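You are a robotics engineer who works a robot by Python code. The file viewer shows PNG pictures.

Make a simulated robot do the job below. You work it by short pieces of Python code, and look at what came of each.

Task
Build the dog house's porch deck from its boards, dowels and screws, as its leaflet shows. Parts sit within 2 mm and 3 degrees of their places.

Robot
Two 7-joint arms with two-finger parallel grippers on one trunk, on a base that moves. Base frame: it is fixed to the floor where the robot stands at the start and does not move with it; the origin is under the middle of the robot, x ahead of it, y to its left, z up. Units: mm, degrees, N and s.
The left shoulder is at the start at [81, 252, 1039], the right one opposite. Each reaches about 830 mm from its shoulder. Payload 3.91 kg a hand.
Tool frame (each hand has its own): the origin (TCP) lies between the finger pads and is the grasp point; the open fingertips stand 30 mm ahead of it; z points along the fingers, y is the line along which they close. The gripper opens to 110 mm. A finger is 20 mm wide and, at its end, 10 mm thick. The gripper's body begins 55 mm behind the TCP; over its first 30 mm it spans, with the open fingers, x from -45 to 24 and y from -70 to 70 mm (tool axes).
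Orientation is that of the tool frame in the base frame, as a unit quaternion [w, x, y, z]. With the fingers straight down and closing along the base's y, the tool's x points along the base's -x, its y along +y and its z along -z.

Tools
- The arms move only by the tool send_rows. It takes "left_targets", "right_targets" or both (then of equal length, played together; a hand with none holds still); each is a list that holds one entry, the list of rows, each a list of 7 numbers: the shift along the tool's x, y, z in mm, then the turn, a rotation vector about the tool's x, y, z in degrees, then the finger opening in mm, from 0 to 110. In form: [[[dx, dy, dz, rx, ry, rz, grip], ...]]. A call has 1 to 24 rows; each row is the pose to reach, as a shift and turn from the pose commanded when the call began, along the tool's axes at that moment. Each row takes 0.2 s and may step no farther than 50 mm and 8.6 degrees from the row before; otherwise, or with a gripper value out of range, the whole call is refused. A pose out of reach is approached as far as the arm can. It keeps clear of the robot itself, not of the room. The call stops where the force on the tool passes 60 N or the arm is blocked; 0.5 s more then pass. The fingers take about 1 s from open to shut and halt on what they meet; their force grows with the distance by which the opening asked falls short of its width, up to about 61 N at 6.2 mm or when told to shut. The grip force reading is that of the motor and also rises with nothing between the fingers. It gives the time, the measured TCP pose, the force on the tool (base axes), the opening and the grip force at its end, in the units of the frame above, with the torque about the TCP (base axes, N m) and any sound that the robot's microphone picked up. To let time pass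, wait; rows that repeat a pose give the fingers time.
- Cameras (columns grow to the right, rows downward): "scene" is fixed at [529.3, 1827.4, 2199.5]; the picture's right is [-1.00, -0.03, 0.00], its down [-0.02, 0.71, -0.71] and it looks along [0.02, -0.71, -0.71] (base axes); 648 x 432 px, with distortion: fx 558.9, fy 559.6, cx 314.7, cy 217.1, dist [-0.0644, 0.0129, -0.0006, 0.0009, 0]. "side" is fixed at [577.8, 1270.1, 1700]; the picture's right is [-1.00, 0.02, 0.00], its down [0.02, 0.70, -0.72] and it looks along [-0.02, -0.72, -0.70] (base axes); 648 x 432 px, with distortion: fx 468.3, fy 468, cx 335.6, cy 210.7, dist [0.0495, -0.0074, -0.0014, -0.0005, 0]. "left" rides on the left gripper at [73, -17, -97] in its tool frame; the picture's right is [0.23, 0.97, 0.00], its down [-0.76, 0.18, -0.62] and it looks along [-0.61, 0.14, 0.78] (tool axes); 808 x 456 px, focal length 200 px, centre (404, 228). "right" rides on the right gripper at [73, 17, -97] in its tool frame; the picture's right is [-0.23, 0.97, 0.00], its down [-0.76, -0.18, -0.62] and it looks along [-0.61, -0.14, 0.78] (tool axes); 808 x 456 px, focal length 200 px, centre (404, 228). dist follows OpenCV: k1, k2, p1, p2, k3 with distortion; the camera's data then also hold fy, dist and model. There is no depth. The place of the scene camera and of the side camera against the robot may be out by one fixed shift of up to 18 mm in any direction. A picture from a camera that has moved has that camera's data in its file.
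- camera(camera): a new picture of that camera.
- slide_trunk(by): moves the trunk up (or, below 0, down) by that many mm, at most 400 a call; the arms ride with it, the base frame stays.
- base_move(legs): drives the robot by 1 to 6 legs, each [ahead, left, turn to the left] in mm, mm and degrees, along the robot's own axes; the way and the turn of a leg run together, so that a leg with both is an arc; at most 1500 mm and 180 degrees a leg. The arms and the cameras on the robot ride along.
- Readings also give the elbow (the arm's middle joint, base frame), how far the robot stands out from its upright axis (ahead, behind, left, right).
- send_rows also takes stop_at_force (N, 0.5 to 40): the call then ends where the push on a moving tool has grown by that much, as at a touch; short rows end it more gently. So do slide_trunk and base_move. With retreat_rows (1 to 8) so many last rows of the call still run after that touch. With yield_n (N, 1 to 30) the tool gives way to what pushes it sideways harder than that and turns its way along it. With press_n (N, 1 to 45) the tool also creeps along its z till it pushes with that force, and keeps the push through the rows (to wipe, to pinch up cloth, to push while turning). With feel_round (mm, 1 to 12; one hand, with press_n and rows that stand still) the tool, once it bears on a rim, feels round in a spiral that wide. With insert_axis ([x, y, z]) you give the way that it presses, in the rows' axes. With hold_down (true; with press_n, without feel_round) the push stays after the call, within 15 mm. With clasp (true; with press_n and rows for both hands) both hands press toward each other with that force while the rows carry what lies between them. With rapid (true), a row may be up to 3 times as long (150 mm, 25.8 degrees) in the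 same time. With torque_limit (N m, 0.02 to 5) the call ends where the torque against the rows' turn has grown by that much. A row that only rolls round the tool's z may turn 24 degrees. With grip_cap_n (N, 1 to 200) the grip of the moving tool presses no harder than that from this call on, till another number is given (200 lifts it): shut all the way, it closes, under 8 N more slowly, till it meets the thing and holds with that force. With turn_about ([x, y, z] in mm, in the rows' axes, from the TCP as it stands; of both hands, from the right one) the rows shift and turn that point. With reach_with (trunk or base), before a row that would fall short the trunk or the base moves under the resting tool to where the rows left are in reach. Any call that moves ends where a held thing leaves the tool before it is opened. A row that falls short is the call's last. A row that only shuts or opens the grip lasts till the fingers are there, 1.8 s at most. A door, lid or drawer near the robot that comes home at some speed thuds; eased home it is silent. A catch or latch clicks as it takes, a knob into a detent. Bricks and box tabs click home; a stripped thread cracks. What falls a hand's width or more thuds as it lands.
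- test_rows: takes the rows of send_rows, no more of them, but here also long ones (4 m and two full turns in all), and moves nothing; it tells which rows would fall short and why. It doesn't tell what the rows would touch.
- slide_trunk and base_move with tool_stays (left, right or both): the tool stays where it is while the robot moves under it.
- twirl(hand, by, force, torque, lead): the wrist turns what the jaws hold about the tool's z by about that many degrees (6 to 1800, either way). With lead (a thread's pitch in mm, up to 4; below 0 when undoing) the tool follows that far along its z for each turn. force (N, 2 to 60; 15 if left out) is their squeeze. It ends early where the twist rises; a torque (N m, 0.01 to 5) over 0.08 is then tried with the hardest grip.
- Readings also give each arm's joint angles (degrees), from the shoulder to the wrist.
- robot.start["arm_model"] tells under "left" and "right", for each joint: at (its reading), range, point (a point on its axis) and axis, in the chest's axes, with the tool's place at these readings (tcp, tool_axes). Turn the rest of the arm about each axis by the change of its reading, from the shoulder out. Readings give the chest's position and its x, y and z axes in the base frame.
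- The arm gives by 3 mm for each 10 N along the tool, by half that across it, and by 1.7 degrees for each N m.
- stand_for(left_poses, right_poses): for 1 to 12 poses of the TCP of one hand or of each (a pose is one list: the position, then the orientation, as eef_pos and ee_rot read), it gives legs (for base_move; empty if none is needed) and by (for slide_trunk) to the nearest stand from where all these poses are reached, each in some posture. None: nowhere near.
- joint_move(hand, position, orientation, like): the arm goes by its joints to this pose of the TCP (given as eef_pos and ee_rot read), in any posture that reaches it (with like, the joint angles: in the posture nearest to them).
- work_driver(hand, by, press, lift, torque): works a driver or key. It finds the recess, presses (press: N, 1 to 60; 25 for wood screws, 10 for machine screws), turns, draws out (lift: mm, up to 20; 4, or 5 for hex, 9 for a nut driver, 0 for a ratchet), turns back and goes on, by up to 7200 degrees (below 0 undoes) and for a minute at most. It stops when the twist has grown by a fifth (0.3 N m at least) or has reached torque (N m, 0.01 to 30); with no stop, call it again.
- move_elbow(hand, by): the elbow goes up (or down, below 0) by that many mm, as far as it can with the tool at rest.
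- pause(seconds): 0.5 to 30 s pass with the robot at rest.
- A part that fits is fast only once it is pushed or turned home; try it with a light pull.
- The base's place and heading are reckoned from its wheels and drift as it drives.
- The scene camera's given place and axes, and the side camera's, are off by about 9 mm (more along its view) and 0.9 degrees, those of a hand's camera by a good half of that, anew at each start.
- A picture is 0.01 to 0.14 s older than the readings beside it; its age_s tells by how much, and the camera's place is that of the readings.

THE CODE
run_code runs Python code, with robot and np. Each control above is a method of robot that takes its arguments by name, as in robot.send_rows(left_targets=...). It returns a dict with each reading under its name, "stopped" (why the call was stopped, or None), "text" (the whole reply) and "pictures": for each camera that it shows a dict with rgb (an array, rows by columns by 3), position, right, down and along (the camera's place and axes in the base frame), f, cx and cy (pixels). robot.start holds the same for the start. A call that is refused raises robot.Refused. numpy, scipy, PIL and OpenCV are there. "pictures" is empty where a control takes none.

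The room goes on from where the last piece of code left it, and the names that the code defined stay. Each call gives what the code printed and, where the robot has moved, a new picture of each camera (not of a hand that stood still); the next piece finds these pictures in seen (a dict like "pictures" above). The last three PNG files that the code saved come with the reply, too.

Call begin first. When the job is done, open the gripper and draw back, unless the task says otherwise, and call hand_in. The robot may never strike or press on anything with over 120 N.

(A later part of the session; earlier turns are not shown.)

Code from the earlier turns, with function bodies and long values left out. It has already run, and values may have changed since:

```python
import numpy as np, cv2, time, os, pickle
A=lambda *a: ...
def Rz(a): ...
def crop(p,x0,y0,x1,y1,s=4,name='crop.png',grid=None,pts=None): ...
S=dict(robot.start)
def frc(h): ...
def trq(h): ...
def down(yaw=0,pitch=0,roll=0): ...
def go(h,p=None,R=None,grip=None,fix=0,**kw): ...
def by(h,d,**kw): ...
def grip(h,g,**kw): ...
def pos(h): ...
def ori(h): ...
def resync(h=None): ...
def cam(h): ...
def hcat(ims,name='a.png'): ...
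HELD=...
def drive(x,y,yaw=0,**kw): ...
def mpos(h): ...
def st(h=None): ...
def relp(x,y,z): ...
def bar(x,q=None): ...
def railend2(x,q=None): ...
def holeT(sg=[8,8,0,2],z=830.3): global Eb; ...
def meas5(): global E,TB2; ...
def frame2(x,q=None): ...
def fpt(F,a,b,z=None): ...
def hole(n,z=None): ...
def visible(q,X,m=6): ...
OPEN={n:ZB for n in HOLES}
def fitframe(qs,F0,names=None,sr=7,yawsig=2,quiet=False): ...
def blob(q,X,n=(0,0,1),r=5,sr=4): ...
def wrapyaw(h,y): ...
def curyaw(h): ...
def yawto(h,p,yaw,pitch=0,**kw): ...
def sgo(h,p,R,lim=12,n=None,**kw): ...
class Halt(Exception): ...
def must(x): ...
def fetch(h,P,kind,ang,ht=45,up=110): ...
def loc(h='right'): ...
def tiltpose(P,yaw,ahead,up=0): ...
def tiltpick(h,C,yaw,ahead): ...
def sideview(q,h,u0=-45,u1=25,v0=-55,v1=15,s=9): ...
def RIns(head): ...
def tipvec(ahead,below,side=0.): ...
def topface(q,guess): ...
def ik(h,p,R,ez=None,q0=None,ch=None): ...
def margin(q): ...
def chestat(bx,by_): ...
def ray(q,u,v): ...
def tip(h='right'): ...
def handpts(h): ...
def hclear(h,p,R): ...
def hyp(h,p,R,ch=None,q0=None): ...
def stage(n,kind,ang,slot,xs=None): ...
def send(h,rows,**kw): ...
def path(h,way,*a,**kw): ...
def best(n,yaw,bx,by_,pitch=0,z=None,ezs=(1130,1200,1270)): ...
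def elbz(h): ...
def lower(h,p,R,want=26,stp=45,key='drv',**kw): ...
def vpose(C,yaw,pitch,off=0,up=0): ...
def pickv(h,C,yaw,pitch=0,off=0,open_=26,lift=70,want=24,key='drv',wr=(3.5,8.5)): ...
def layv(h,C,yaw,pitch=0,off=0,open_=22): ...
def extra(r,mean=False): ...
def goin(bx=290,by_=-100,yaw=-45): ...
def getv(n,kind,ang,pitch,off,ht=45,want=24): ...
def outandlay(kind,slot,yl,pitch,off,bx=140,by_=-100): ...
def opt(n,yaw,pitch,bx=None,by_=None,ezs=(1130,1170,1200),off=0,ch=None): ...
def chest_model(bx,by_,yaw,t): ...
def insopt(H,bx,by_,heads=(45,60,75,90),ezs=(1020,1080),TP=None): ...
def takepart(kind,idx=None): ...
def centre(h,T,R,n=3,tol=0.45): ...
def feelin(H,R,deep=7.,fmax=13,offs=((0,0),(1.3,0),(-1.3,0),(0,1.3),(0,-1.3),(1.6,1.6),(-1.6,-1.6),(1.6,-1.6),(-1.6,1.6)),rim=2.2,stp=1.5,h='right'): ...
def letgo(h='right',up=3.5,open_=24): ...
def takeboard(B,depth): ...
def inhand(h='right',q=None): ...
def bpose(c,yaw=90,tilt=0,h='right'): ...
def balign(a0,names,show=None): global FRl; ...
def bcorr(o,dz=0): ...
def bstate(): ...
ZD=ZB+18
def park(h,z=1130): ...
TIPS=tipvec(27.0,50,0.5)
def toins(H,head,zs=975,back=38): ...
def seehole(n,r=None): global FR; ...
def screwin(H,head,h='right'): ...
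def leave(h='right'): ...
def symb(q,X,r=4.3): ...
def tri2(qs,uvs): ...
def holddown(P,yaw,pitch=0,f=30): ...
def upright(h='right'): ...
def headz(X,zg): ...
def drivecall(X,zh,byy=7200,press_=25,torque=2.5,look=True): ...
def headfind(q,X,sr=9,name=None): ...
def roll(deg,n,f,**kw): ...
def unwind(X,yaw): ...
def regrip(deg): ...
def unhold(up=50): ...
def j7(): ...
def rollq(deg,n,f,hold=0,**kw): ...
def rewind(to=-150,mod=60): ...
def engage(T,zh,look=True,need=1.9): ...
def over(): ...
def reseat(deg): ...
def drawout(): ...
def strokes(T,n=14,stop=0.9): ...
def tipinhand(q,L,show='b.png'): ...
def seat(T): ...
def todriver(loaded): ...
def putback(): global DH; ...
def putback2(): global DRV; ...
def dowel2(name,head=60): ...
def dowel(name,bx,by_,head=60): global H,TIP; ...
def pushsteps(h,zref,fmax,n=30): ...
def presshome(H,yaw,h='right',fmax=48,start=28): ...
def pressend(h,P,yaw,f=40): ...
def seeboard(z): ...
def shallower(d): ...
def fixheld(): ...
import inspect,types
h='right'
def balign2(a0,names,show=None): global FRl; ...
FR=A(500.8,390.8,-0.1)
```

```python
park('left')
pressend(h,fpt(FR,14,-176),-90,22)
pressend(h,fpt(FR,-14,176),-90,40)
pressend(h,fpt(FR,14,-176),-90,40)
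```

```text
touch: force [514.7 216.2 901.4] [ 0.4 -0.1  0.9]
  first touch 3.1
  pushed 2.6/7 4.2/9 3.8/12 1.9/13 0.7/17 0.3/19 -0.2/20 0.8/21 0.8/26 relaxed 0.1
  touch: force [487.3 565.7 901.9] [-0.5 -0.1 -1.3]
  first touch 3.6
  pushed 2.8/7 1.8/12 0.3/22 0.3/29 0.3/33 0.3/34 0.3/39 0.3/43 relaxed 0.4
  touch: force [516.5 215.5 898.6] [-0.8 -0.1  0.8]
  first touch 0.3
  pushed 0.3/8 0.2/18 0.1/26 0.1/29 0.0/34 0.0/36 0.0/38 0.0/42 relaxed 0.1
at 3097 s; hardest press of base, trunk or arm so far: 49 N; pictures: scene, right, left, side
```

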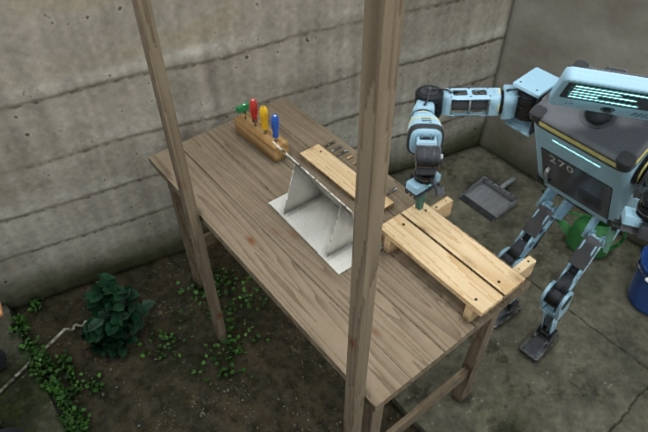

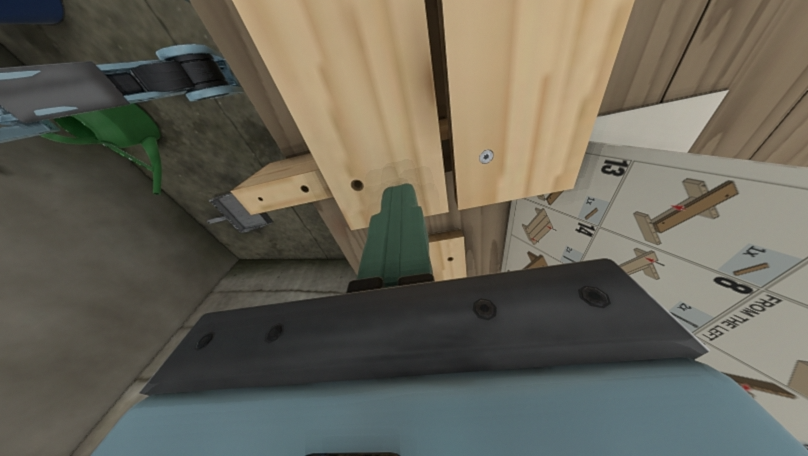

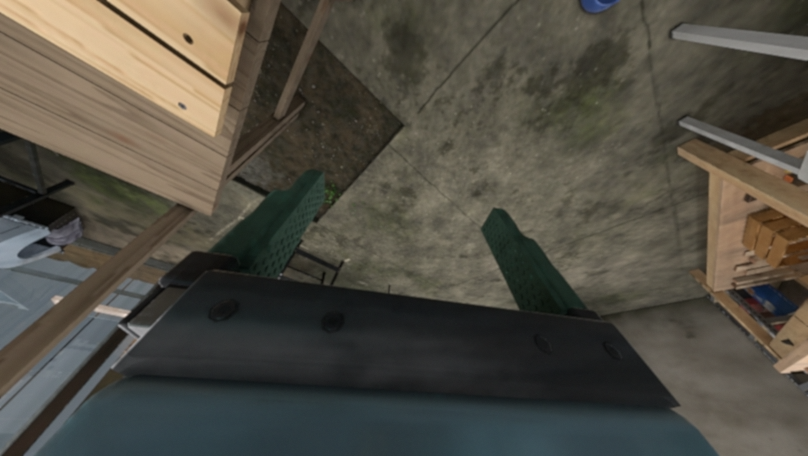

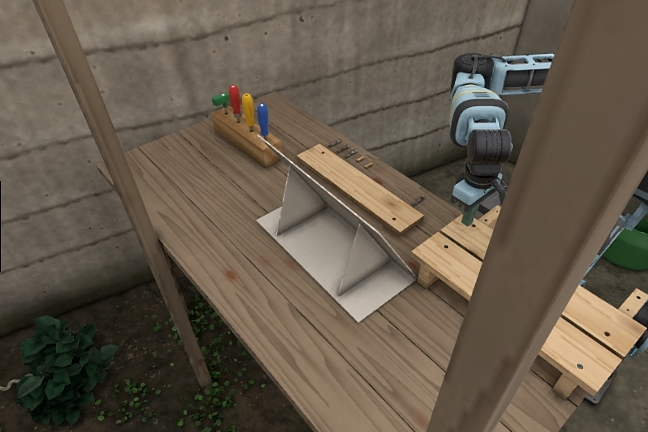

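```python
p=pos(h); must(sgo(h,[p[0],p[1],1000],down(-80))); must(sgo(h,relp(420,-150,1020),down(-30,10),grip=44))
TIP=TIPS
drive(-15,149); loc('left')
img=takepart('screw'); st(h)
q=cam(h); crop(q,300,90,500,290,4,'a.png')
```

```text
base [-20.9 160.2   0.5] None
  localize n 20 shift [-3.29 -1.68 -0.24  0.04] med 0.05
  screw at [431.1  12.6 784.8] dir -179.5 score 0.43
  touch: force [406.5  11.5 810.9] [-0.2 -0.9  0.2]
  ahead 23.9 side 1.0 dz 0.5
  width 5.0 5.0
R p [405.6  11.8 939.7] z [ 0.499 -0.001 -0.866] y [-0.01   1.    -0.007] w 5.0 F [0.3 0.8 0.4] T [-0.01  0.01  0.  ] j [ 114   42  -91  138 -125   92  -86] elb [ 310. -297. 1109.]
at 3118 s; hardest press of base, trunk or arm so far: 49 N; pictures: scene, right, left, side, a.png
```

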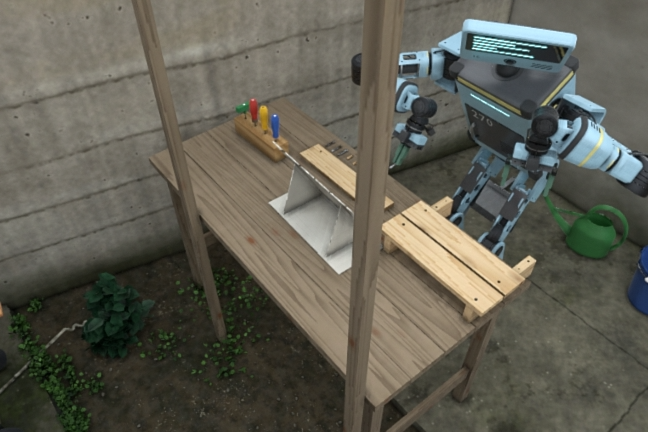

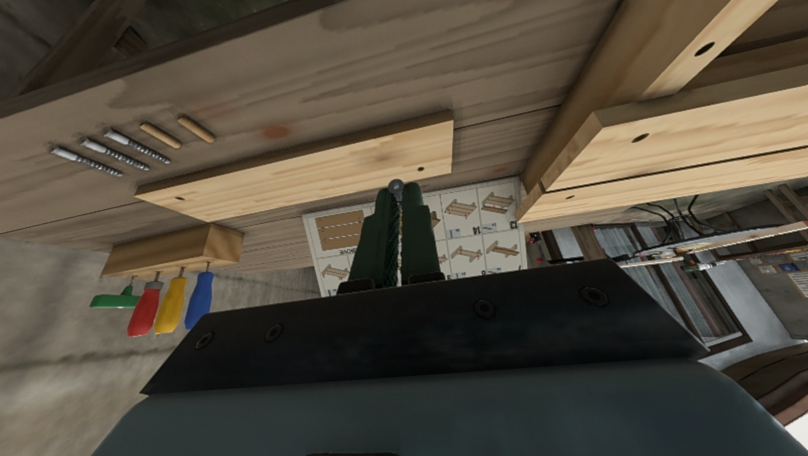

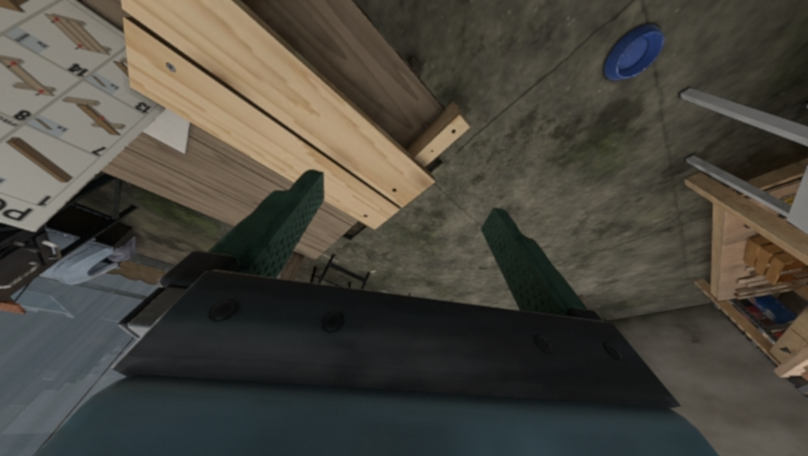

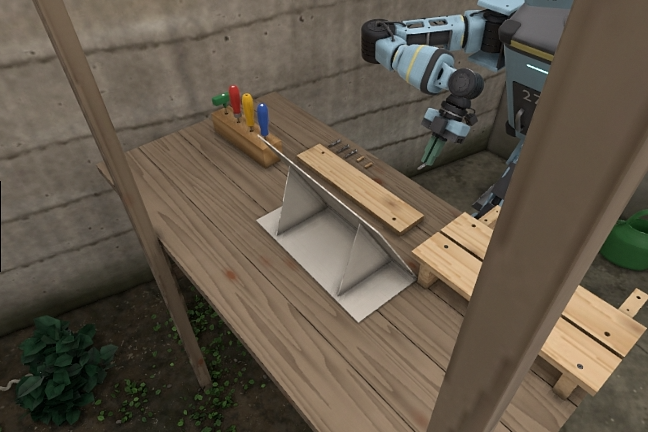

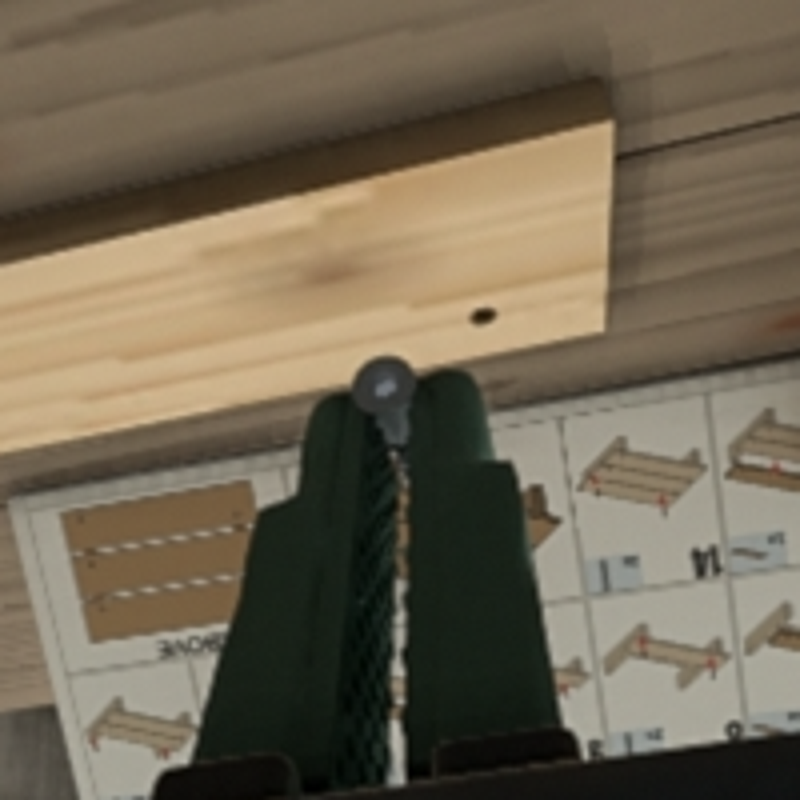

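```python
must(sgo(h,relp(420,-150,1030),down(-40,10)))
drive(-55,500)
toins(hole('S2L',ZD),60,zs=1000,back=64); H=seehole('S2L',5); st(h)
```

```text
base [-53.3 499.3  -0.4] None
  off by [0.5 4.6 1. ] 0.2
  hole S2L [522.4 564.  868.8] dia 10.0 was [525.1 566.8 868.8]
Traceback (most recent call last):
  File "code214", line 3, in <module>
    toins(hole('S2L',ZD),60,zs=1000,back=64); H=seehole('S2L',5); st(h)
                                                ~~~~~~~^^^^^^^^^
  File "code158", line 10, in seehole
    must(visible(q,P,8) and abs(dia-2*r)<1.6)
    ~~~~^^^^^^^^^^^^^^^^^^^^^^^^^^^^^^^^^^^^^
  File "code92", line 29, in must
    if not x: raise Halt()
              ^^^^^^^^^^^^
Halt
at 3132 s; hardest press of base, trunk or arm so far: 49 N; pictures: scene, right, left, side, a.png
```

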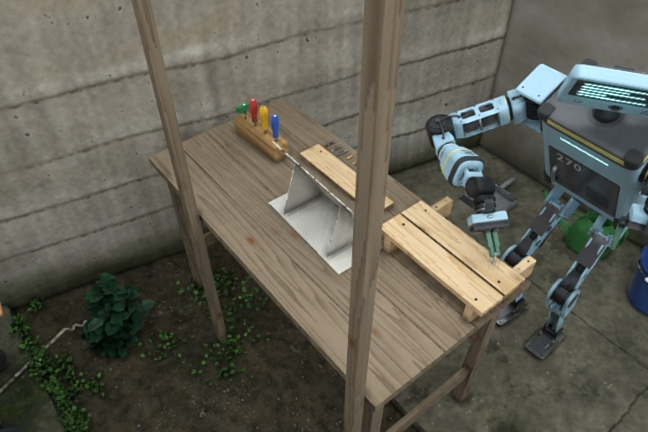

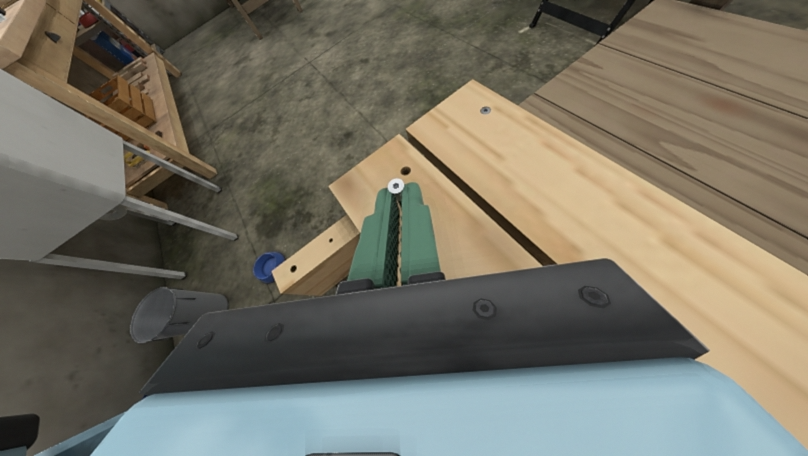

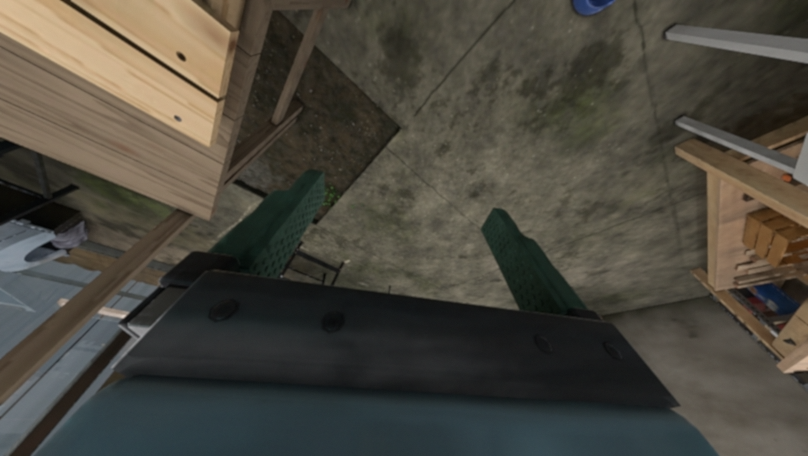

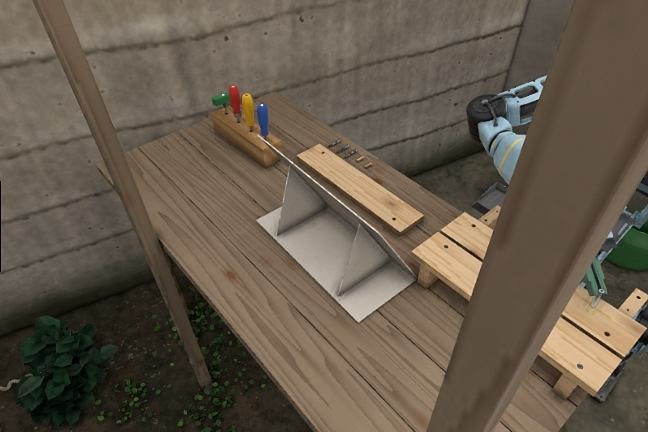

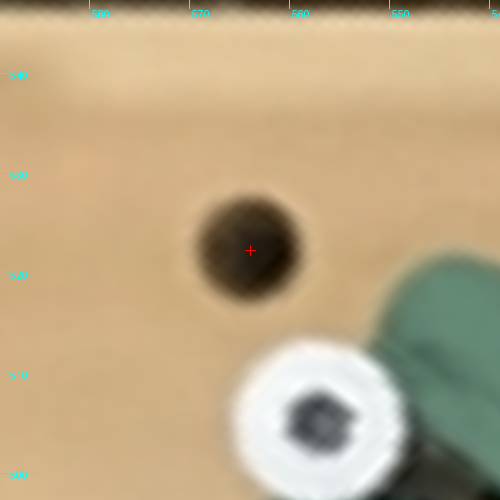

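```python
q=cam(h); X=hole('S2L',ZD); H,dia,_=blob(q,X,r=5,sr=9); FR=fitframe([q],A(FR)+A(*(H-X)[:2],0)); print(H.round(1),dia)
dep=screwin(H,60); q=cam(h); crop(q,300,90,500,290,4,'a.png')
```

```text
frame [497.16 388.14  -0.37] S2L(0.1,-0.0) D3L(-0.1,0.0) S3L(0.0,-0.0)
[522.4 564.  868.8] 10.03893
   (-0.6,-1.5) d-0.8 F-0,-0,-0 ; (0.1,1.2) d1.4 F0,-0,-0 ; (0.8,1.5) d2.1 F-0,-1,0 ; (-0.1,0.7) d4.1 F-1,-0,2 ; (-0.3,-0.2) d5.7 F-0,-2,2 ; (0.9,0.3) d5.8 F-0,-3,6 ; (0.5,-1.0) d9.1 F0,0,0 ; (-0.2,-1.2) d11.3 F-1,-1,1 ; (0.1,-0.8) d12.6 F-1,-2,1 ; (0.7,-0.4) d15.3 F0,0,-0 ; (0.2,-1.0) d17.4 F0,-0,1 ; (1.5,-1.3) d19.0 F-0,-1,1 ; (0.2,-1.0) d20.9 F-2,-0,1 ; (0.1,-1.1) d21.3 F-1,-2,4 ; (1.2,-0.8) d22.3 F-1,-1,5 ; (1.3,-0.8) d22.5 F-1,-1,8
at 3144 s; hardest press of base, trunk or arm so far: 49 N; pictures: scene, right, side, a.png
```

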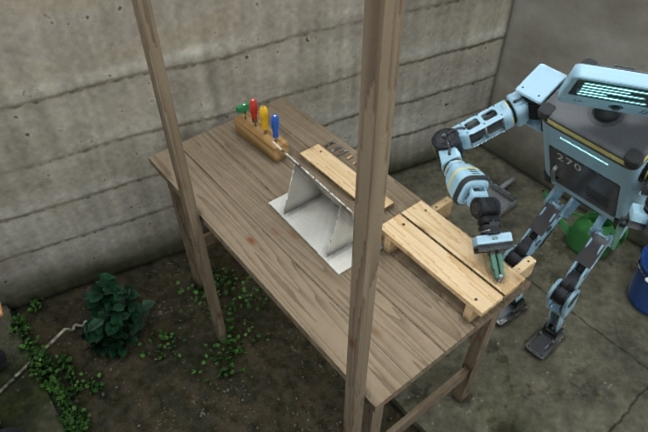

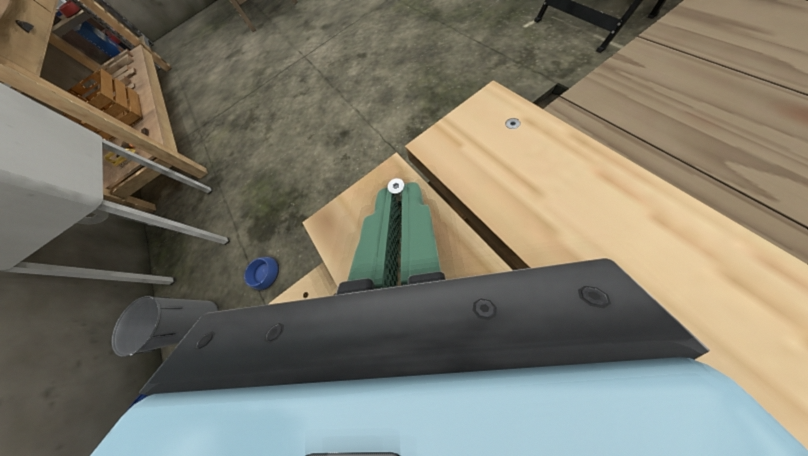

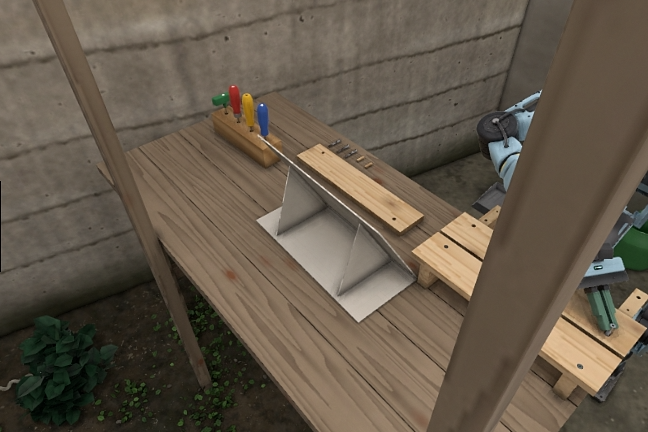

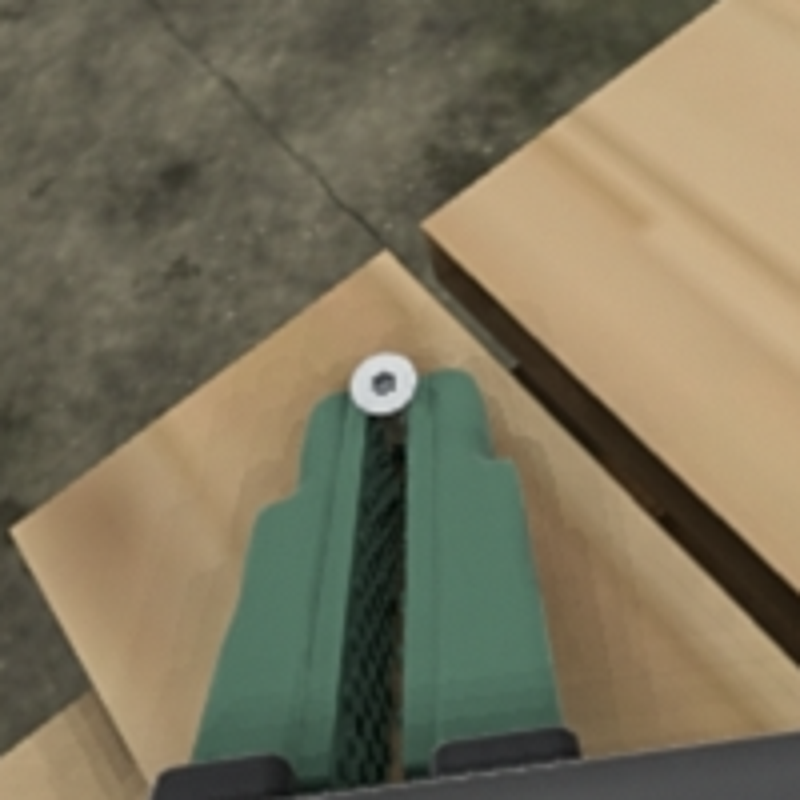

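```python
letgo(up=3); OPEN.pop('S2L'); q=cam(h); i1=crop(q,320,100,480,260,4,None); leave()
must(sgo(h,relp(420,-150,1020),down(-30,10),grip=44))
drive(-15,-130); loc('left')
img=takepart('screw'); st(h)
q=cam(h); hcat([i1,crop(q,320,100,480,260,4,None)],'a.png')
```

```text
base [ -14.7 -130.6    0.1] None
  localize n 74 shift [ 5.78 -1.73 -0.19  0.71] med 0.06
  screw at [ 428.3 -276.8  784.8] dir 179.7 score 0.47
  touch: force [ 402.7 -275.   811.4] [ 0.3  0.  -0.5]
  ahead 25.2 side -1.6 dz -0.1
  width 5.1 5.1
R p [ 404.5 -275.9  939.6] z [ 0.502  0.004 -0.865] y [-0.001  1.     0.004] w 5.1 F [ 0.8  0.7 -0.4] T [-0.03 -0.   -0.01] j [ 114   42  -92  140 -125   93  -83] elb [ 319. -588. 1108.]
at 3175 s; hardest press of base, trunk or arm so far: 49 N; pictures: scene, right, left, side, a.png
```

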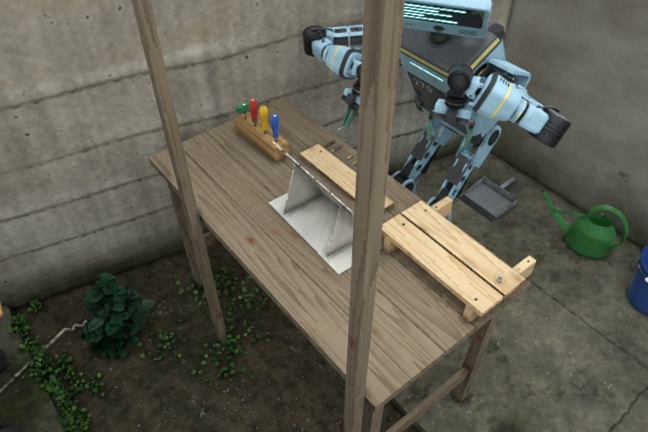

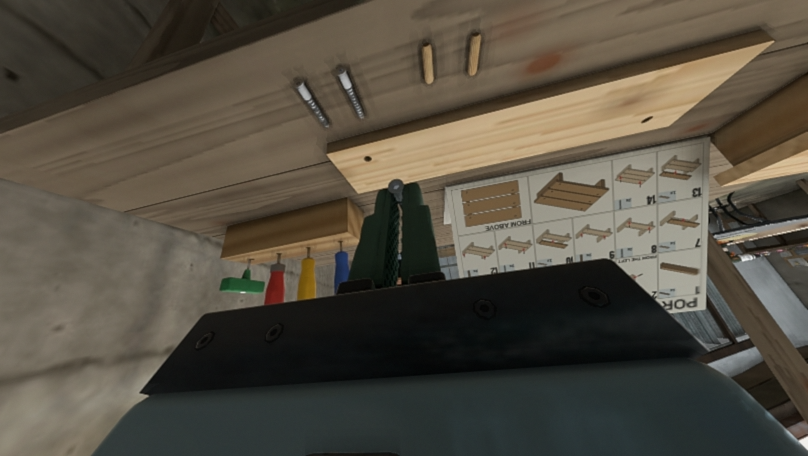

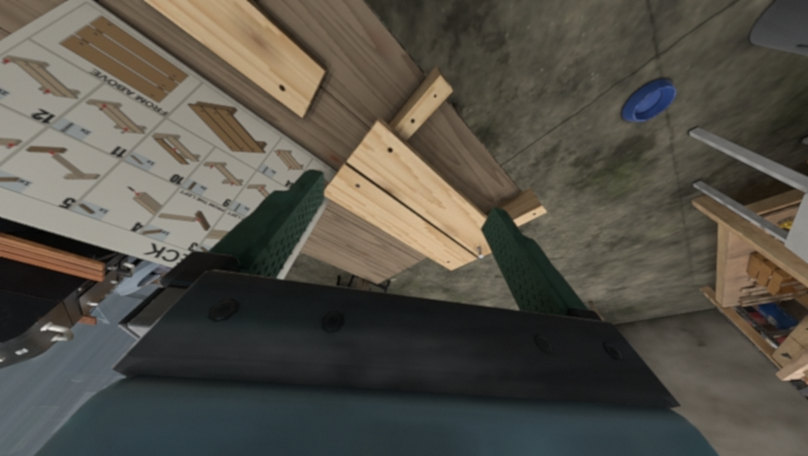

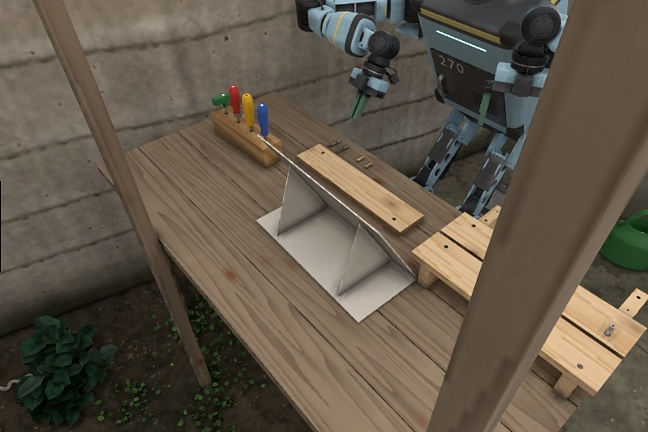

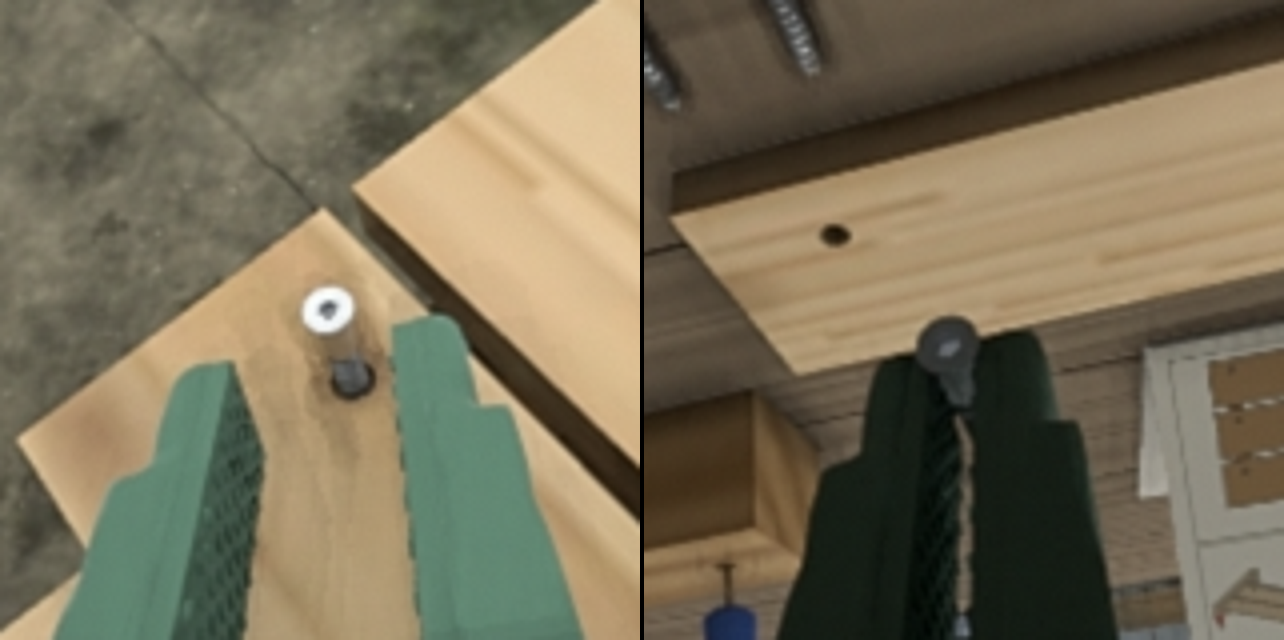

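```python
must(sgo(h,relp(420,-150,1030),down(-40,10)))
drive(-112,200); loc('left'); FR=A(500.5,390,-0.1)
toins(hole('S2R',ZD),60,zs=1000,back=72); H=seehole('S2R',5); st(h)
```

```text
base [-109.3  203.7    0.1] None
  localize n 15 shift [-4.05 -1.4  -0.35  0.13] med 0.07
  hole S2R [474.2 215.5 868.8] dia 9.9 was [476.2 214.  868.8]
  frame [499.32 391.32  -0.37] S2R(-0.0,-0.0) S3R(0.0,0.0)
R p [427.5 127.9 931.5] z [ 0.436  0.748 -0.501] y [ 0.864 -0.503  0.001] w 4.9 F [ 0.4 -0.6  0.2] T [0.01 0.02 0.  ] j [  92   48  -77  113 -113   31    6] elb [ 178. -276. 1030.]
at 3191 s; hardest press of base, trunk or arm so far: 49 N; pictures: scene, right, left, side, a.png
```

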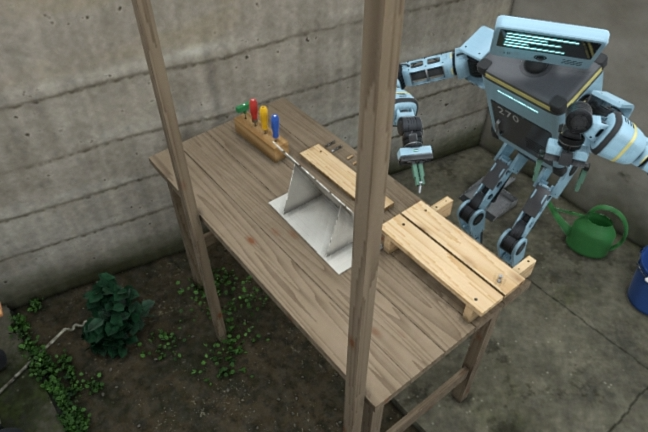

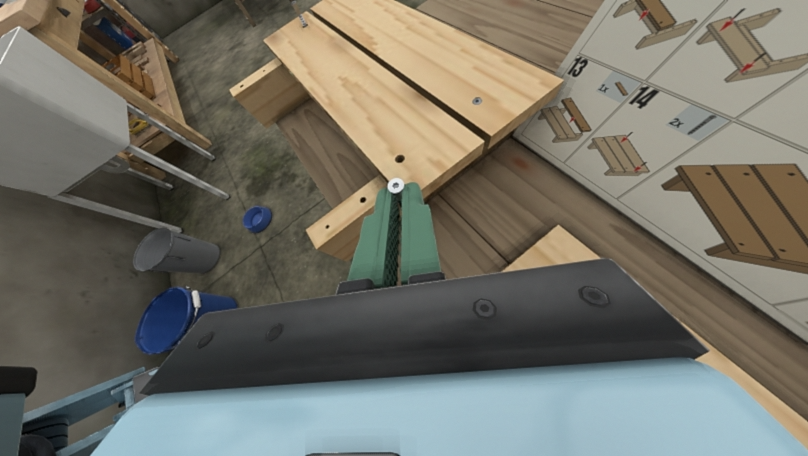

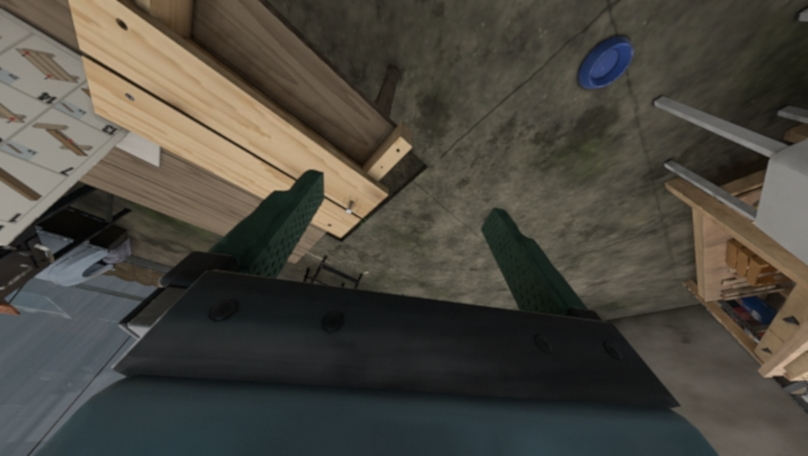

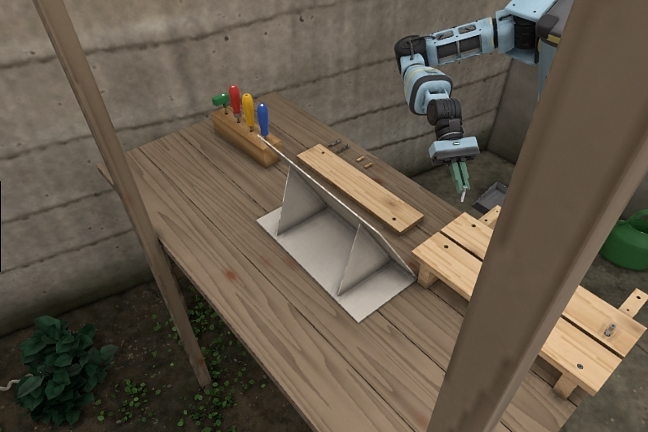

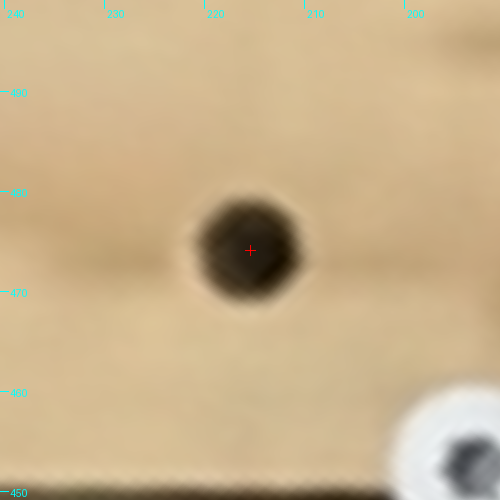

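```python
dep=screwin(H,60); q=cam(h); crop(q,300,90,500,290,4,'a.png')
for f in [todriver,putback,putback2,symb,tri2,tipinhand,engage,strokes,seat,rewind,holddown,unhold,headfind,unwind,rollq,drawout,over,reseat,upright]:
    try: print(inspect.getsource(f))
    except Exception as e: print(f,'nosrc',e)
```

```text
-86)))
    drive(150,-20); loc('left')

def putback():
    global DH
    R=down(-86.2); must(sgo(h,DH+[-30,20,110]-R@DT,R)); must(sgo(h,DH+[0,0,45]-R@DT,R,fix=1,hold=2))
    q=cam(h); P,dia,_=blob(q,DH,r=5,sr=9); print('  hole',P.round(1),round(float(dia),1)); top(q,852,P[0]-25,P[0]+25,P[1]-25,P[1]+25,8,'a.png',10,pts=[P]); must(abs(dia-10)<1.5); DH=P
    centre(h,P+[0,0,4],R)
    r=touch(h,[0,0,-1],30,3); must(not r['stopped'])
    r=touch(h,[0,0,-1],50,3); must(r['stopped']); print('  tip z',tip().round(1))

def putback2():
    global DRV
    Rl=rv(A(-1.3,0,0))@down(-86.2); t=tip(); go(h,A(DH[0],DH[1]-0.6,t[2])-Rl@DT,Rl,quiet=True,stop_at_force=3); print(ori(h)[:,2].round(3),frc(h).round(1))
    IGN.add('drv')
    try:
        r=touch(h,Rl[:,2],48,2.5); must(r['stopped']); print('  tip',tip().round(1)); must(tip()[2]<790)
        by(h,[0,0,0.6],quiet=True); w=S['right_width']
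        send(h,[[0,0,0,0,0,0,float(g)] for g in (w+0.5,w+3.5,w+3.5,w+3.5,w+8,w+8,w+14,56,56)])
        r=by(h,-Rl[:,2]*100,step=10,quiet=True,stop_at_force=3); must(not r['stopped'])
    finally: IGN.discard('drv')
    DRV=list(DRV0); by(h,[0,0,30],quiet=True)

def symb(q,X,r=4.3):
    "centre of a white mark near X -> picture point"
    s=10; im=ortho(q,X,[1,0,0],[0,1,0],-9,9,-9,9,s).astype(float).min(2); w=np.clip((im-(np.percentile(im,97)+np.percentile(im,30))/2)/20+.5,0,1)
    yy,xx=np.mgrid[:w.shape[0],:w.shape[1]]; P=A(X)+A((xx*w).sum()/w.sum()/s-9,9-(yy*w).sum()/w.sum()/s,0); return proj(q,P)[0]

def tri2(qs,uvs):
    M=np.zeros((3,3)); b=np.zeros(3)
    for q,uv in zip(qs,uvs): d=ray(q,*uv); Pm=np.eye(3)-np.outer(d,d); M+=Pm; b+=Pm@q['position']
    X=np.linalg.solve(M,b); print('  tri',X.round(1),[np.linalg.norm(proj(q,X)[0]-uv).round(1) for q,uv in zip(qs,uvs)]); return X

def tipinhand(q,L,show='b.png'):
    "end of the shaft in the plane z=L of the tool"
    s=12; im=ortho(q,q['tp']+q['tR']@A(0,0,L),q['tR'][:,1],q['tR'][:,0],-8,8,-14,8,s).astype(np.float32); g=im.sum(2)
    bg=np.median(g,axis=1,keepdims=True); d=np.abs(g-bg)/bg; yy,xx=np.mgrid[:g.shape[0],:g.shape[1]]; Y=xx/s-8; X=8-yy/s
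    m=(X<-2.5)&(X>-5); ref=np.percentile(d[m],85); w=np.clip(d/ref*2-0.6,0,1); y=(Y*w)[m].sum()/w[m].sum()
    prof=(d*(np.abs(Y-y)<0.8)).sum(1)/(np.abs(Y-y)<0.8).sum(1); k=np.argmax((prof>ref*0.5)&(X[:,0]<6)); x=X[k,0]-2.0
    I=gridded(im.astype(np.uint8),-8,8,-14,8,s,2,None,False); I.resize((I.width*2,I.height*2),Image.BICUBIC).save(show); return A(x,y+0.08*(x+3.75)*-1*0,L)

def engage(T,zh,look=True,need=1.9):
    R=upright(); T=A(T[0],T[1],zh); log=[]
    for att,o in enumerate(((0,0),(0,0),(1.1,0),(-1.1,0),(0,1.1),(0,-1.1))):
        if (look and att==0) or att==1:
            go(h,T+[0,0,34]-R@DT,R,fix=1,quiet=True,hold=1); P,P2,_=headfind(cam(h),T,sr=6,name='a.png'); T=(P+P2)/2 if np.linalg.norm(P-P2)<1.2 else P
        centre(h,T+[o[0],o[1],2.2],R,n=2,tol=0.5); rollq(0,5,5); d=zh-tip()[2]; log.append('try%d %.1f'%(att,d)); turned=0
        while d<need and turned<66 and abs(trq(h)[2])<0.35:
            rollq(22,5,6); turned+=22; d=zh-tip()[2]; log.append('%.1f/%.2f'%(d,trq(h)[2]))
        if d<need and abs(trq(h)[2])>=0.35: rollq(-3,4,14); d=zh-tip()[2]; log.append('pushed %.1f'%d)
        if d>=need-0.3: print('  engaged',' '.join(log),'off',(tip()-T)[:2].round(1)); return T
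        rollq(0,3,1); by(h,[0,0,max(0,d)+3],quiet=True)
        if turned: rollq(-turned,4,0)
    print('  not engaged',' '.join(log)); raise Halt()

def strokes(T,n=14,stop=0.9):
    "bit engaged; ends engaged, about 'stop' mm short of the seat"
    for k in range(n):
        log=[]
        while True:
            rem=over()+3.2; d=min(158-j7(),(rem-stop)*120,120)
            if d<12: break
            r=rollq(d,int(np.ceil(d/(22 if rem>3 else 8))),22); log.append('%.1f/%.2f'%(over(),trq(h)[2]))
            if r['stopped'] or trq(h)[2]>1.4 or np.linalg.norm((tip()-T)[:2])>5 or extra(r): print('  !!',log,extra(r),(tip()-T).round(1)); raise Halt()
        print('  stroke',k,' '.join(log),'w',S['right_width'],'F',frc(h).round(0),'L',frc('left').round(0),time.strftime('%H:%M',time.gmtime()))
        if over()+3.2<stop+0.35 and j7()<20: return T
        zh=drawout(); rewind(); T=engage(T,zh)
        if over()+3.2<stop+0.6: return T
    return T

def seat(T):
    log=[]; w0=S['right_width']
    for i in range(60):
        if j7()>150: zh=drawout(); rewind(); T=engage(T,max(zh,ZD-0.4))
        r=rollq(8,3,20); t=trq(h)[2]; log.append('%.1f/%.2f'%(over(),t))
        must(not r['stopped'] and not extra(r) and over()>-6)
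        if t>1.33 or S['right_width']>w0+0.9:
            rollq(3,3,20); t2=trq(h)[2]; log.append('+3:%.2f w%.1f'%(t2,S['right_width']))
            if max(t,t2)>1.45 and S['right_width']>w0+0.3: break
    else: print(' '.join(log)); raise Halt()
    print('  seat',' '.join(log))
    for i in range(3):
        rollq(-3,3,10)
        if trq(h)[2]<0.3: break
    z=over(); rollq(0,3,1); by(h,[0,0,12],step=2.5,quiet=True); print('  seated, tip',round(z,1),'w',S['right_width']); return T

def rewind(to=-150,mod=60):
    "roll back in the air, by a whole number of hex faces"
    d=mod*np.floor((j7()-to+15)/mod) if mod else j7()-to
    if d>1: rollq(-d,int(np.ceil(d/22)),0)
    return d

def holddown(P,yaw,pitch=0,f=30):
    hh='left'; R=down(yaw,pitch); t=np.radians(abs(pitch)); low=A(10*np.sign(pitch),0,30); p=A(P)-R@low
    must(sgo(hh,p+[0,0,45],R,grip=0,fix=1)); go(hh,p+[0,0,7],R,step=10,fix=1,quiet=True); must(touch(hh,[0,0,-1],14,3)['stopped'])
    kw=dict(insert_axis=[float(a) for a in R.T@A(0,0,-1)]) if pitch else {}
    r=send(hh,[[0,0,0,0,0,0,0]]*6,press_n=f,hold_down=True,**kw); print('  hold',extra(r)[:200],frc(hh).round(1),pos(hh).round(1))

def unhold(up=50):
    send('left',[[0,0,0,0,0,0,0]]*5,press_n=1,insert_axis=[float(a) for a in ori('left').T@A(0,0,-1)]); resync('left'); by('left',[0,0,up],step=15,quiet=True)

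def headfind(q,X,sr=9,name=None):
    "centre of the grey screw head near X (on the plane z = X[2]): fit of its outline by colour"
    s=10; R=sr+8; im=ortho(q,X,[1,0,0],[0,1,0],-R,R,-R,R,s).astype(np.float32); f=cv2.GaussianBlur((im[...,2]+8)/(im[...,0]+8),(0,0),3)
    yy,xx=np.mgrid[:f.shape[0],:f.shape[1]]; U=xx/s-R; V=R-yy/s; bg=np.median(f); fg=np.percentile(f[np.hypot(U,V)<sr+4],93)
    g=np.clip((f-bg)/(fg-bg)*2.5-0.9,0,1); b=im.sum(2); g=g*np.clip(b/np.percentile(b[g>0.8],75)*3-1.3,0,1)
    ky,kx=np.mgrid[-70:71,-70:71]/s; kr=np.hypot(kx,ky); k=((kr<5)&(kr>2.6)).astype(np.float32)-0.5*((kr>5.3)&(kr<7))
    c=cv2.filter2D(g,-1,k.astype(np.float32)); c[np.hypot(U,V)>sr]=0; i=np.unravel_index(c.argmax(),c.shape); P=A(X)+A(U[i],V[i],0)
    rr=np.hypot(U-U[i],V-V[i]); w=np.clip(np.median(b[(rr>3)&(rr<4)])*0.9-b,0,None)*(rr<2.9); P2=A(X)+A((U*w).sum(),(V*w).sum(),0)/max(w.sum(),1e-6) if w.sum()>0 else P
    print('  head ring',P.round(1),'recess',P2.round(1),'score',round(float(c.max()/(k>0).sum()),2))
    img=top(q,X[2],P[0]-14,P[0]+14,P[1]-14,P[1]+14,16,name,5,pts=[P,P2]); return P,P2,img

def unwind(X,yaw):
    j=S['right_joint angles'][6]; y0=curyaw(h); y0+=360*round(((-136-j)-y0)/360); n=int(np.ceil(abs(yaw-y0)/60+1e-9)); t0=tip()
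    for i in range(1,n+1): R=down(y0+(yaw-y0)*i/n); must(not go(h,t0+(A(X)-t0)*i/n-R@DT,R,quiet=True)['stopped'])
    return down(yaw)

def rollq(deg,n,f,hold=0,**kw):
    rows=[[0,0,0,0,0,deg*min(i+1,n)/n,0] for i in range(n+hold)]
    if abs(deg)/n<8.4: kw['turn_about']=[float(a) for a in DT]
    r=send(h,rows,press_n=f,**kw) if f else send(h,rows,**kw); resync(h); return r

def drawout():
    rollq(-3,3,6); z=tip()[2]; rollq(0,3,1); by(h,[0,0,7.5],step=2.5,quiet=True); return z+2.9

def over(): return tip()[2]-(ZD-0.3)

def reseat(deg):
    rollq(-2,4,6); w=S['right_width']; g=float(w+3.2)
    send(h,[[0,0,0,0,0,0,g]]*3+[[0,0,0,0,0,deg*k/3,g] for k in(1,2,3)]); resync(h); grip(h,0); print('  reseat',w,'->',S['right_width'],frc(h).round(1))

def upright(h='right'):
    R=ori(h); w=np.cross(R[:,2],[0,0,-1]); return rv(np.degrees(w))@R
at 3203 s; hardest press of base, trunk or arm so far: 49 N; pictures: scene, right, side, a.png
```

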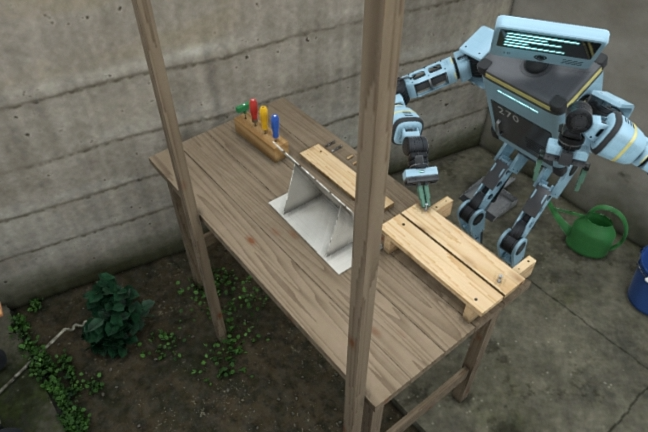

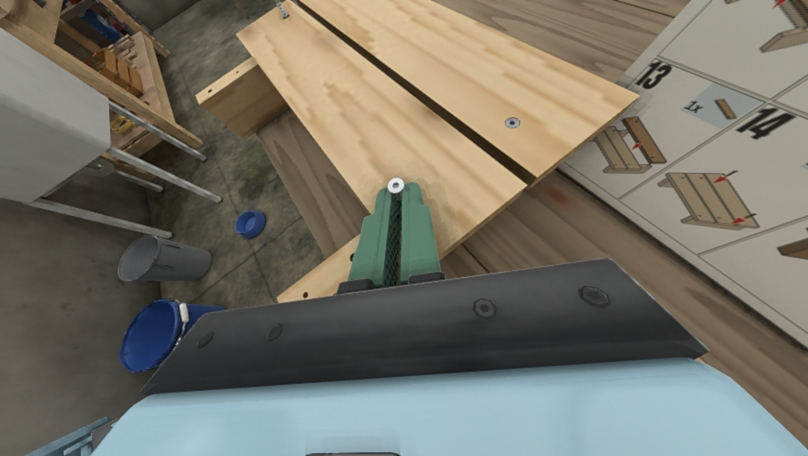

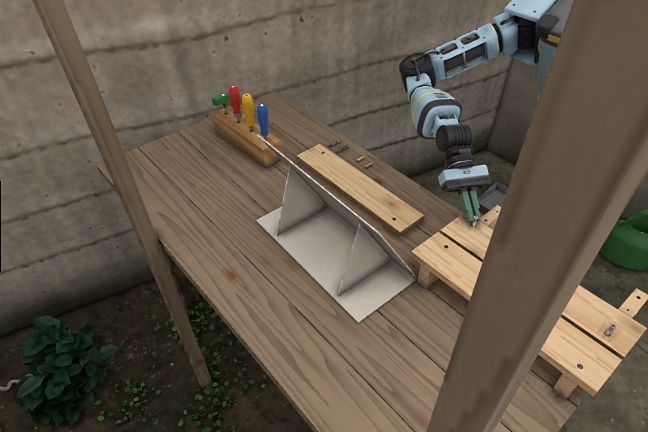

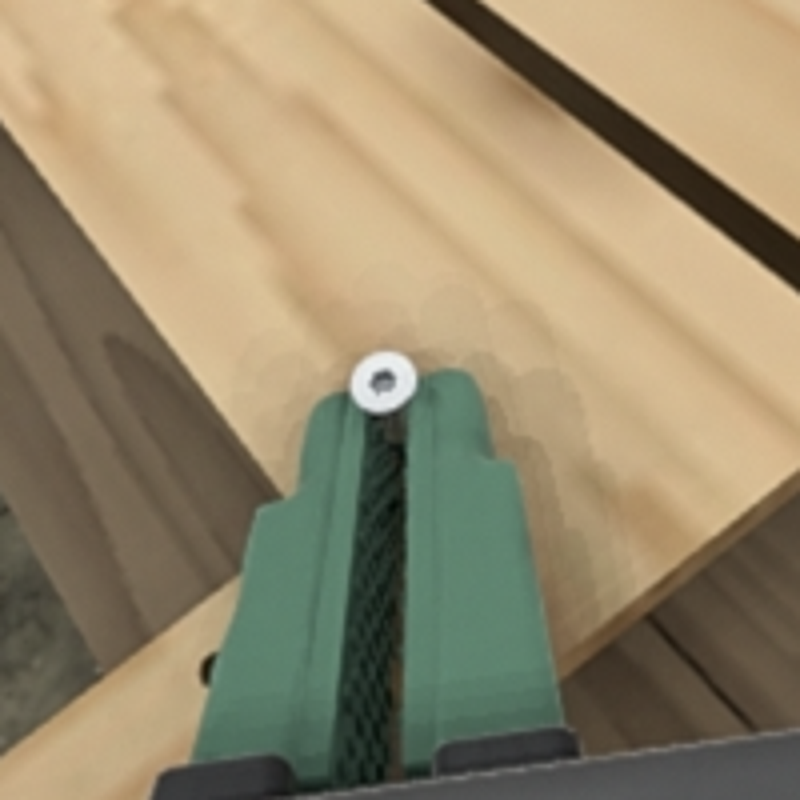

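```python
print(dep,frc(h)); must(dep>20.5)
letgo(up=3); OPEN.pop('S2R'); q=cam(h); crop(q,320,100,480,260,4,'a.png'); leave()
import linecache
ks=[k for k in linecache.cache if k.startswith('code')]; print(len(ks),ks[:3],ks[-3:])
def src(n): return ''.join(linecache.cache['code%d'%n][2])
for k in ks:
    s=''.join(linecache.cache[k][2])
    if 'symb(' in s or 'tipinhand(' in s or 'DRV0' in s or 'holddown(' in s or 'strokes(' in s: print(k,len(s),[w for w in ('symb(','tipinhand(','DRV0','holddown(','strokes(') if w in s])
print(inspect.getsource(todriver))
```

```text
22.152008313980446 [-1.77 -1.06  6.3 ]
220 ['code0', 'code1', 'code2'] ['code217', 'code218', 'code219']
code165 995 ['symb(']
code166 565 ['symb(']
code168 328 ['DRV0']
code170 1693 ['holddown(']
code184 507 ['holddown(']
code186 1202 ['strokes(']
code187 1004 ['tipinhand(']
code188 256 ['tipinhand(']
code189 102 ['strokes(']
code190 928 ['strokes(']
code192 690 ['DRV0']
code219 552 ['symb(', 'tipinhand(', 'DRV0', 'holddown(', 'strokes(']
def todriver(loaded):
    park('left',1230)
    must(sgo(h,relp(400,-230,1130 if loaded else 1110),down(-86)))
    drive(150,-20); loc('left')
at 3211 s; hardest press of base, trunk or arm so far: 49 N; pictures: scene, right, side, a.png
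```

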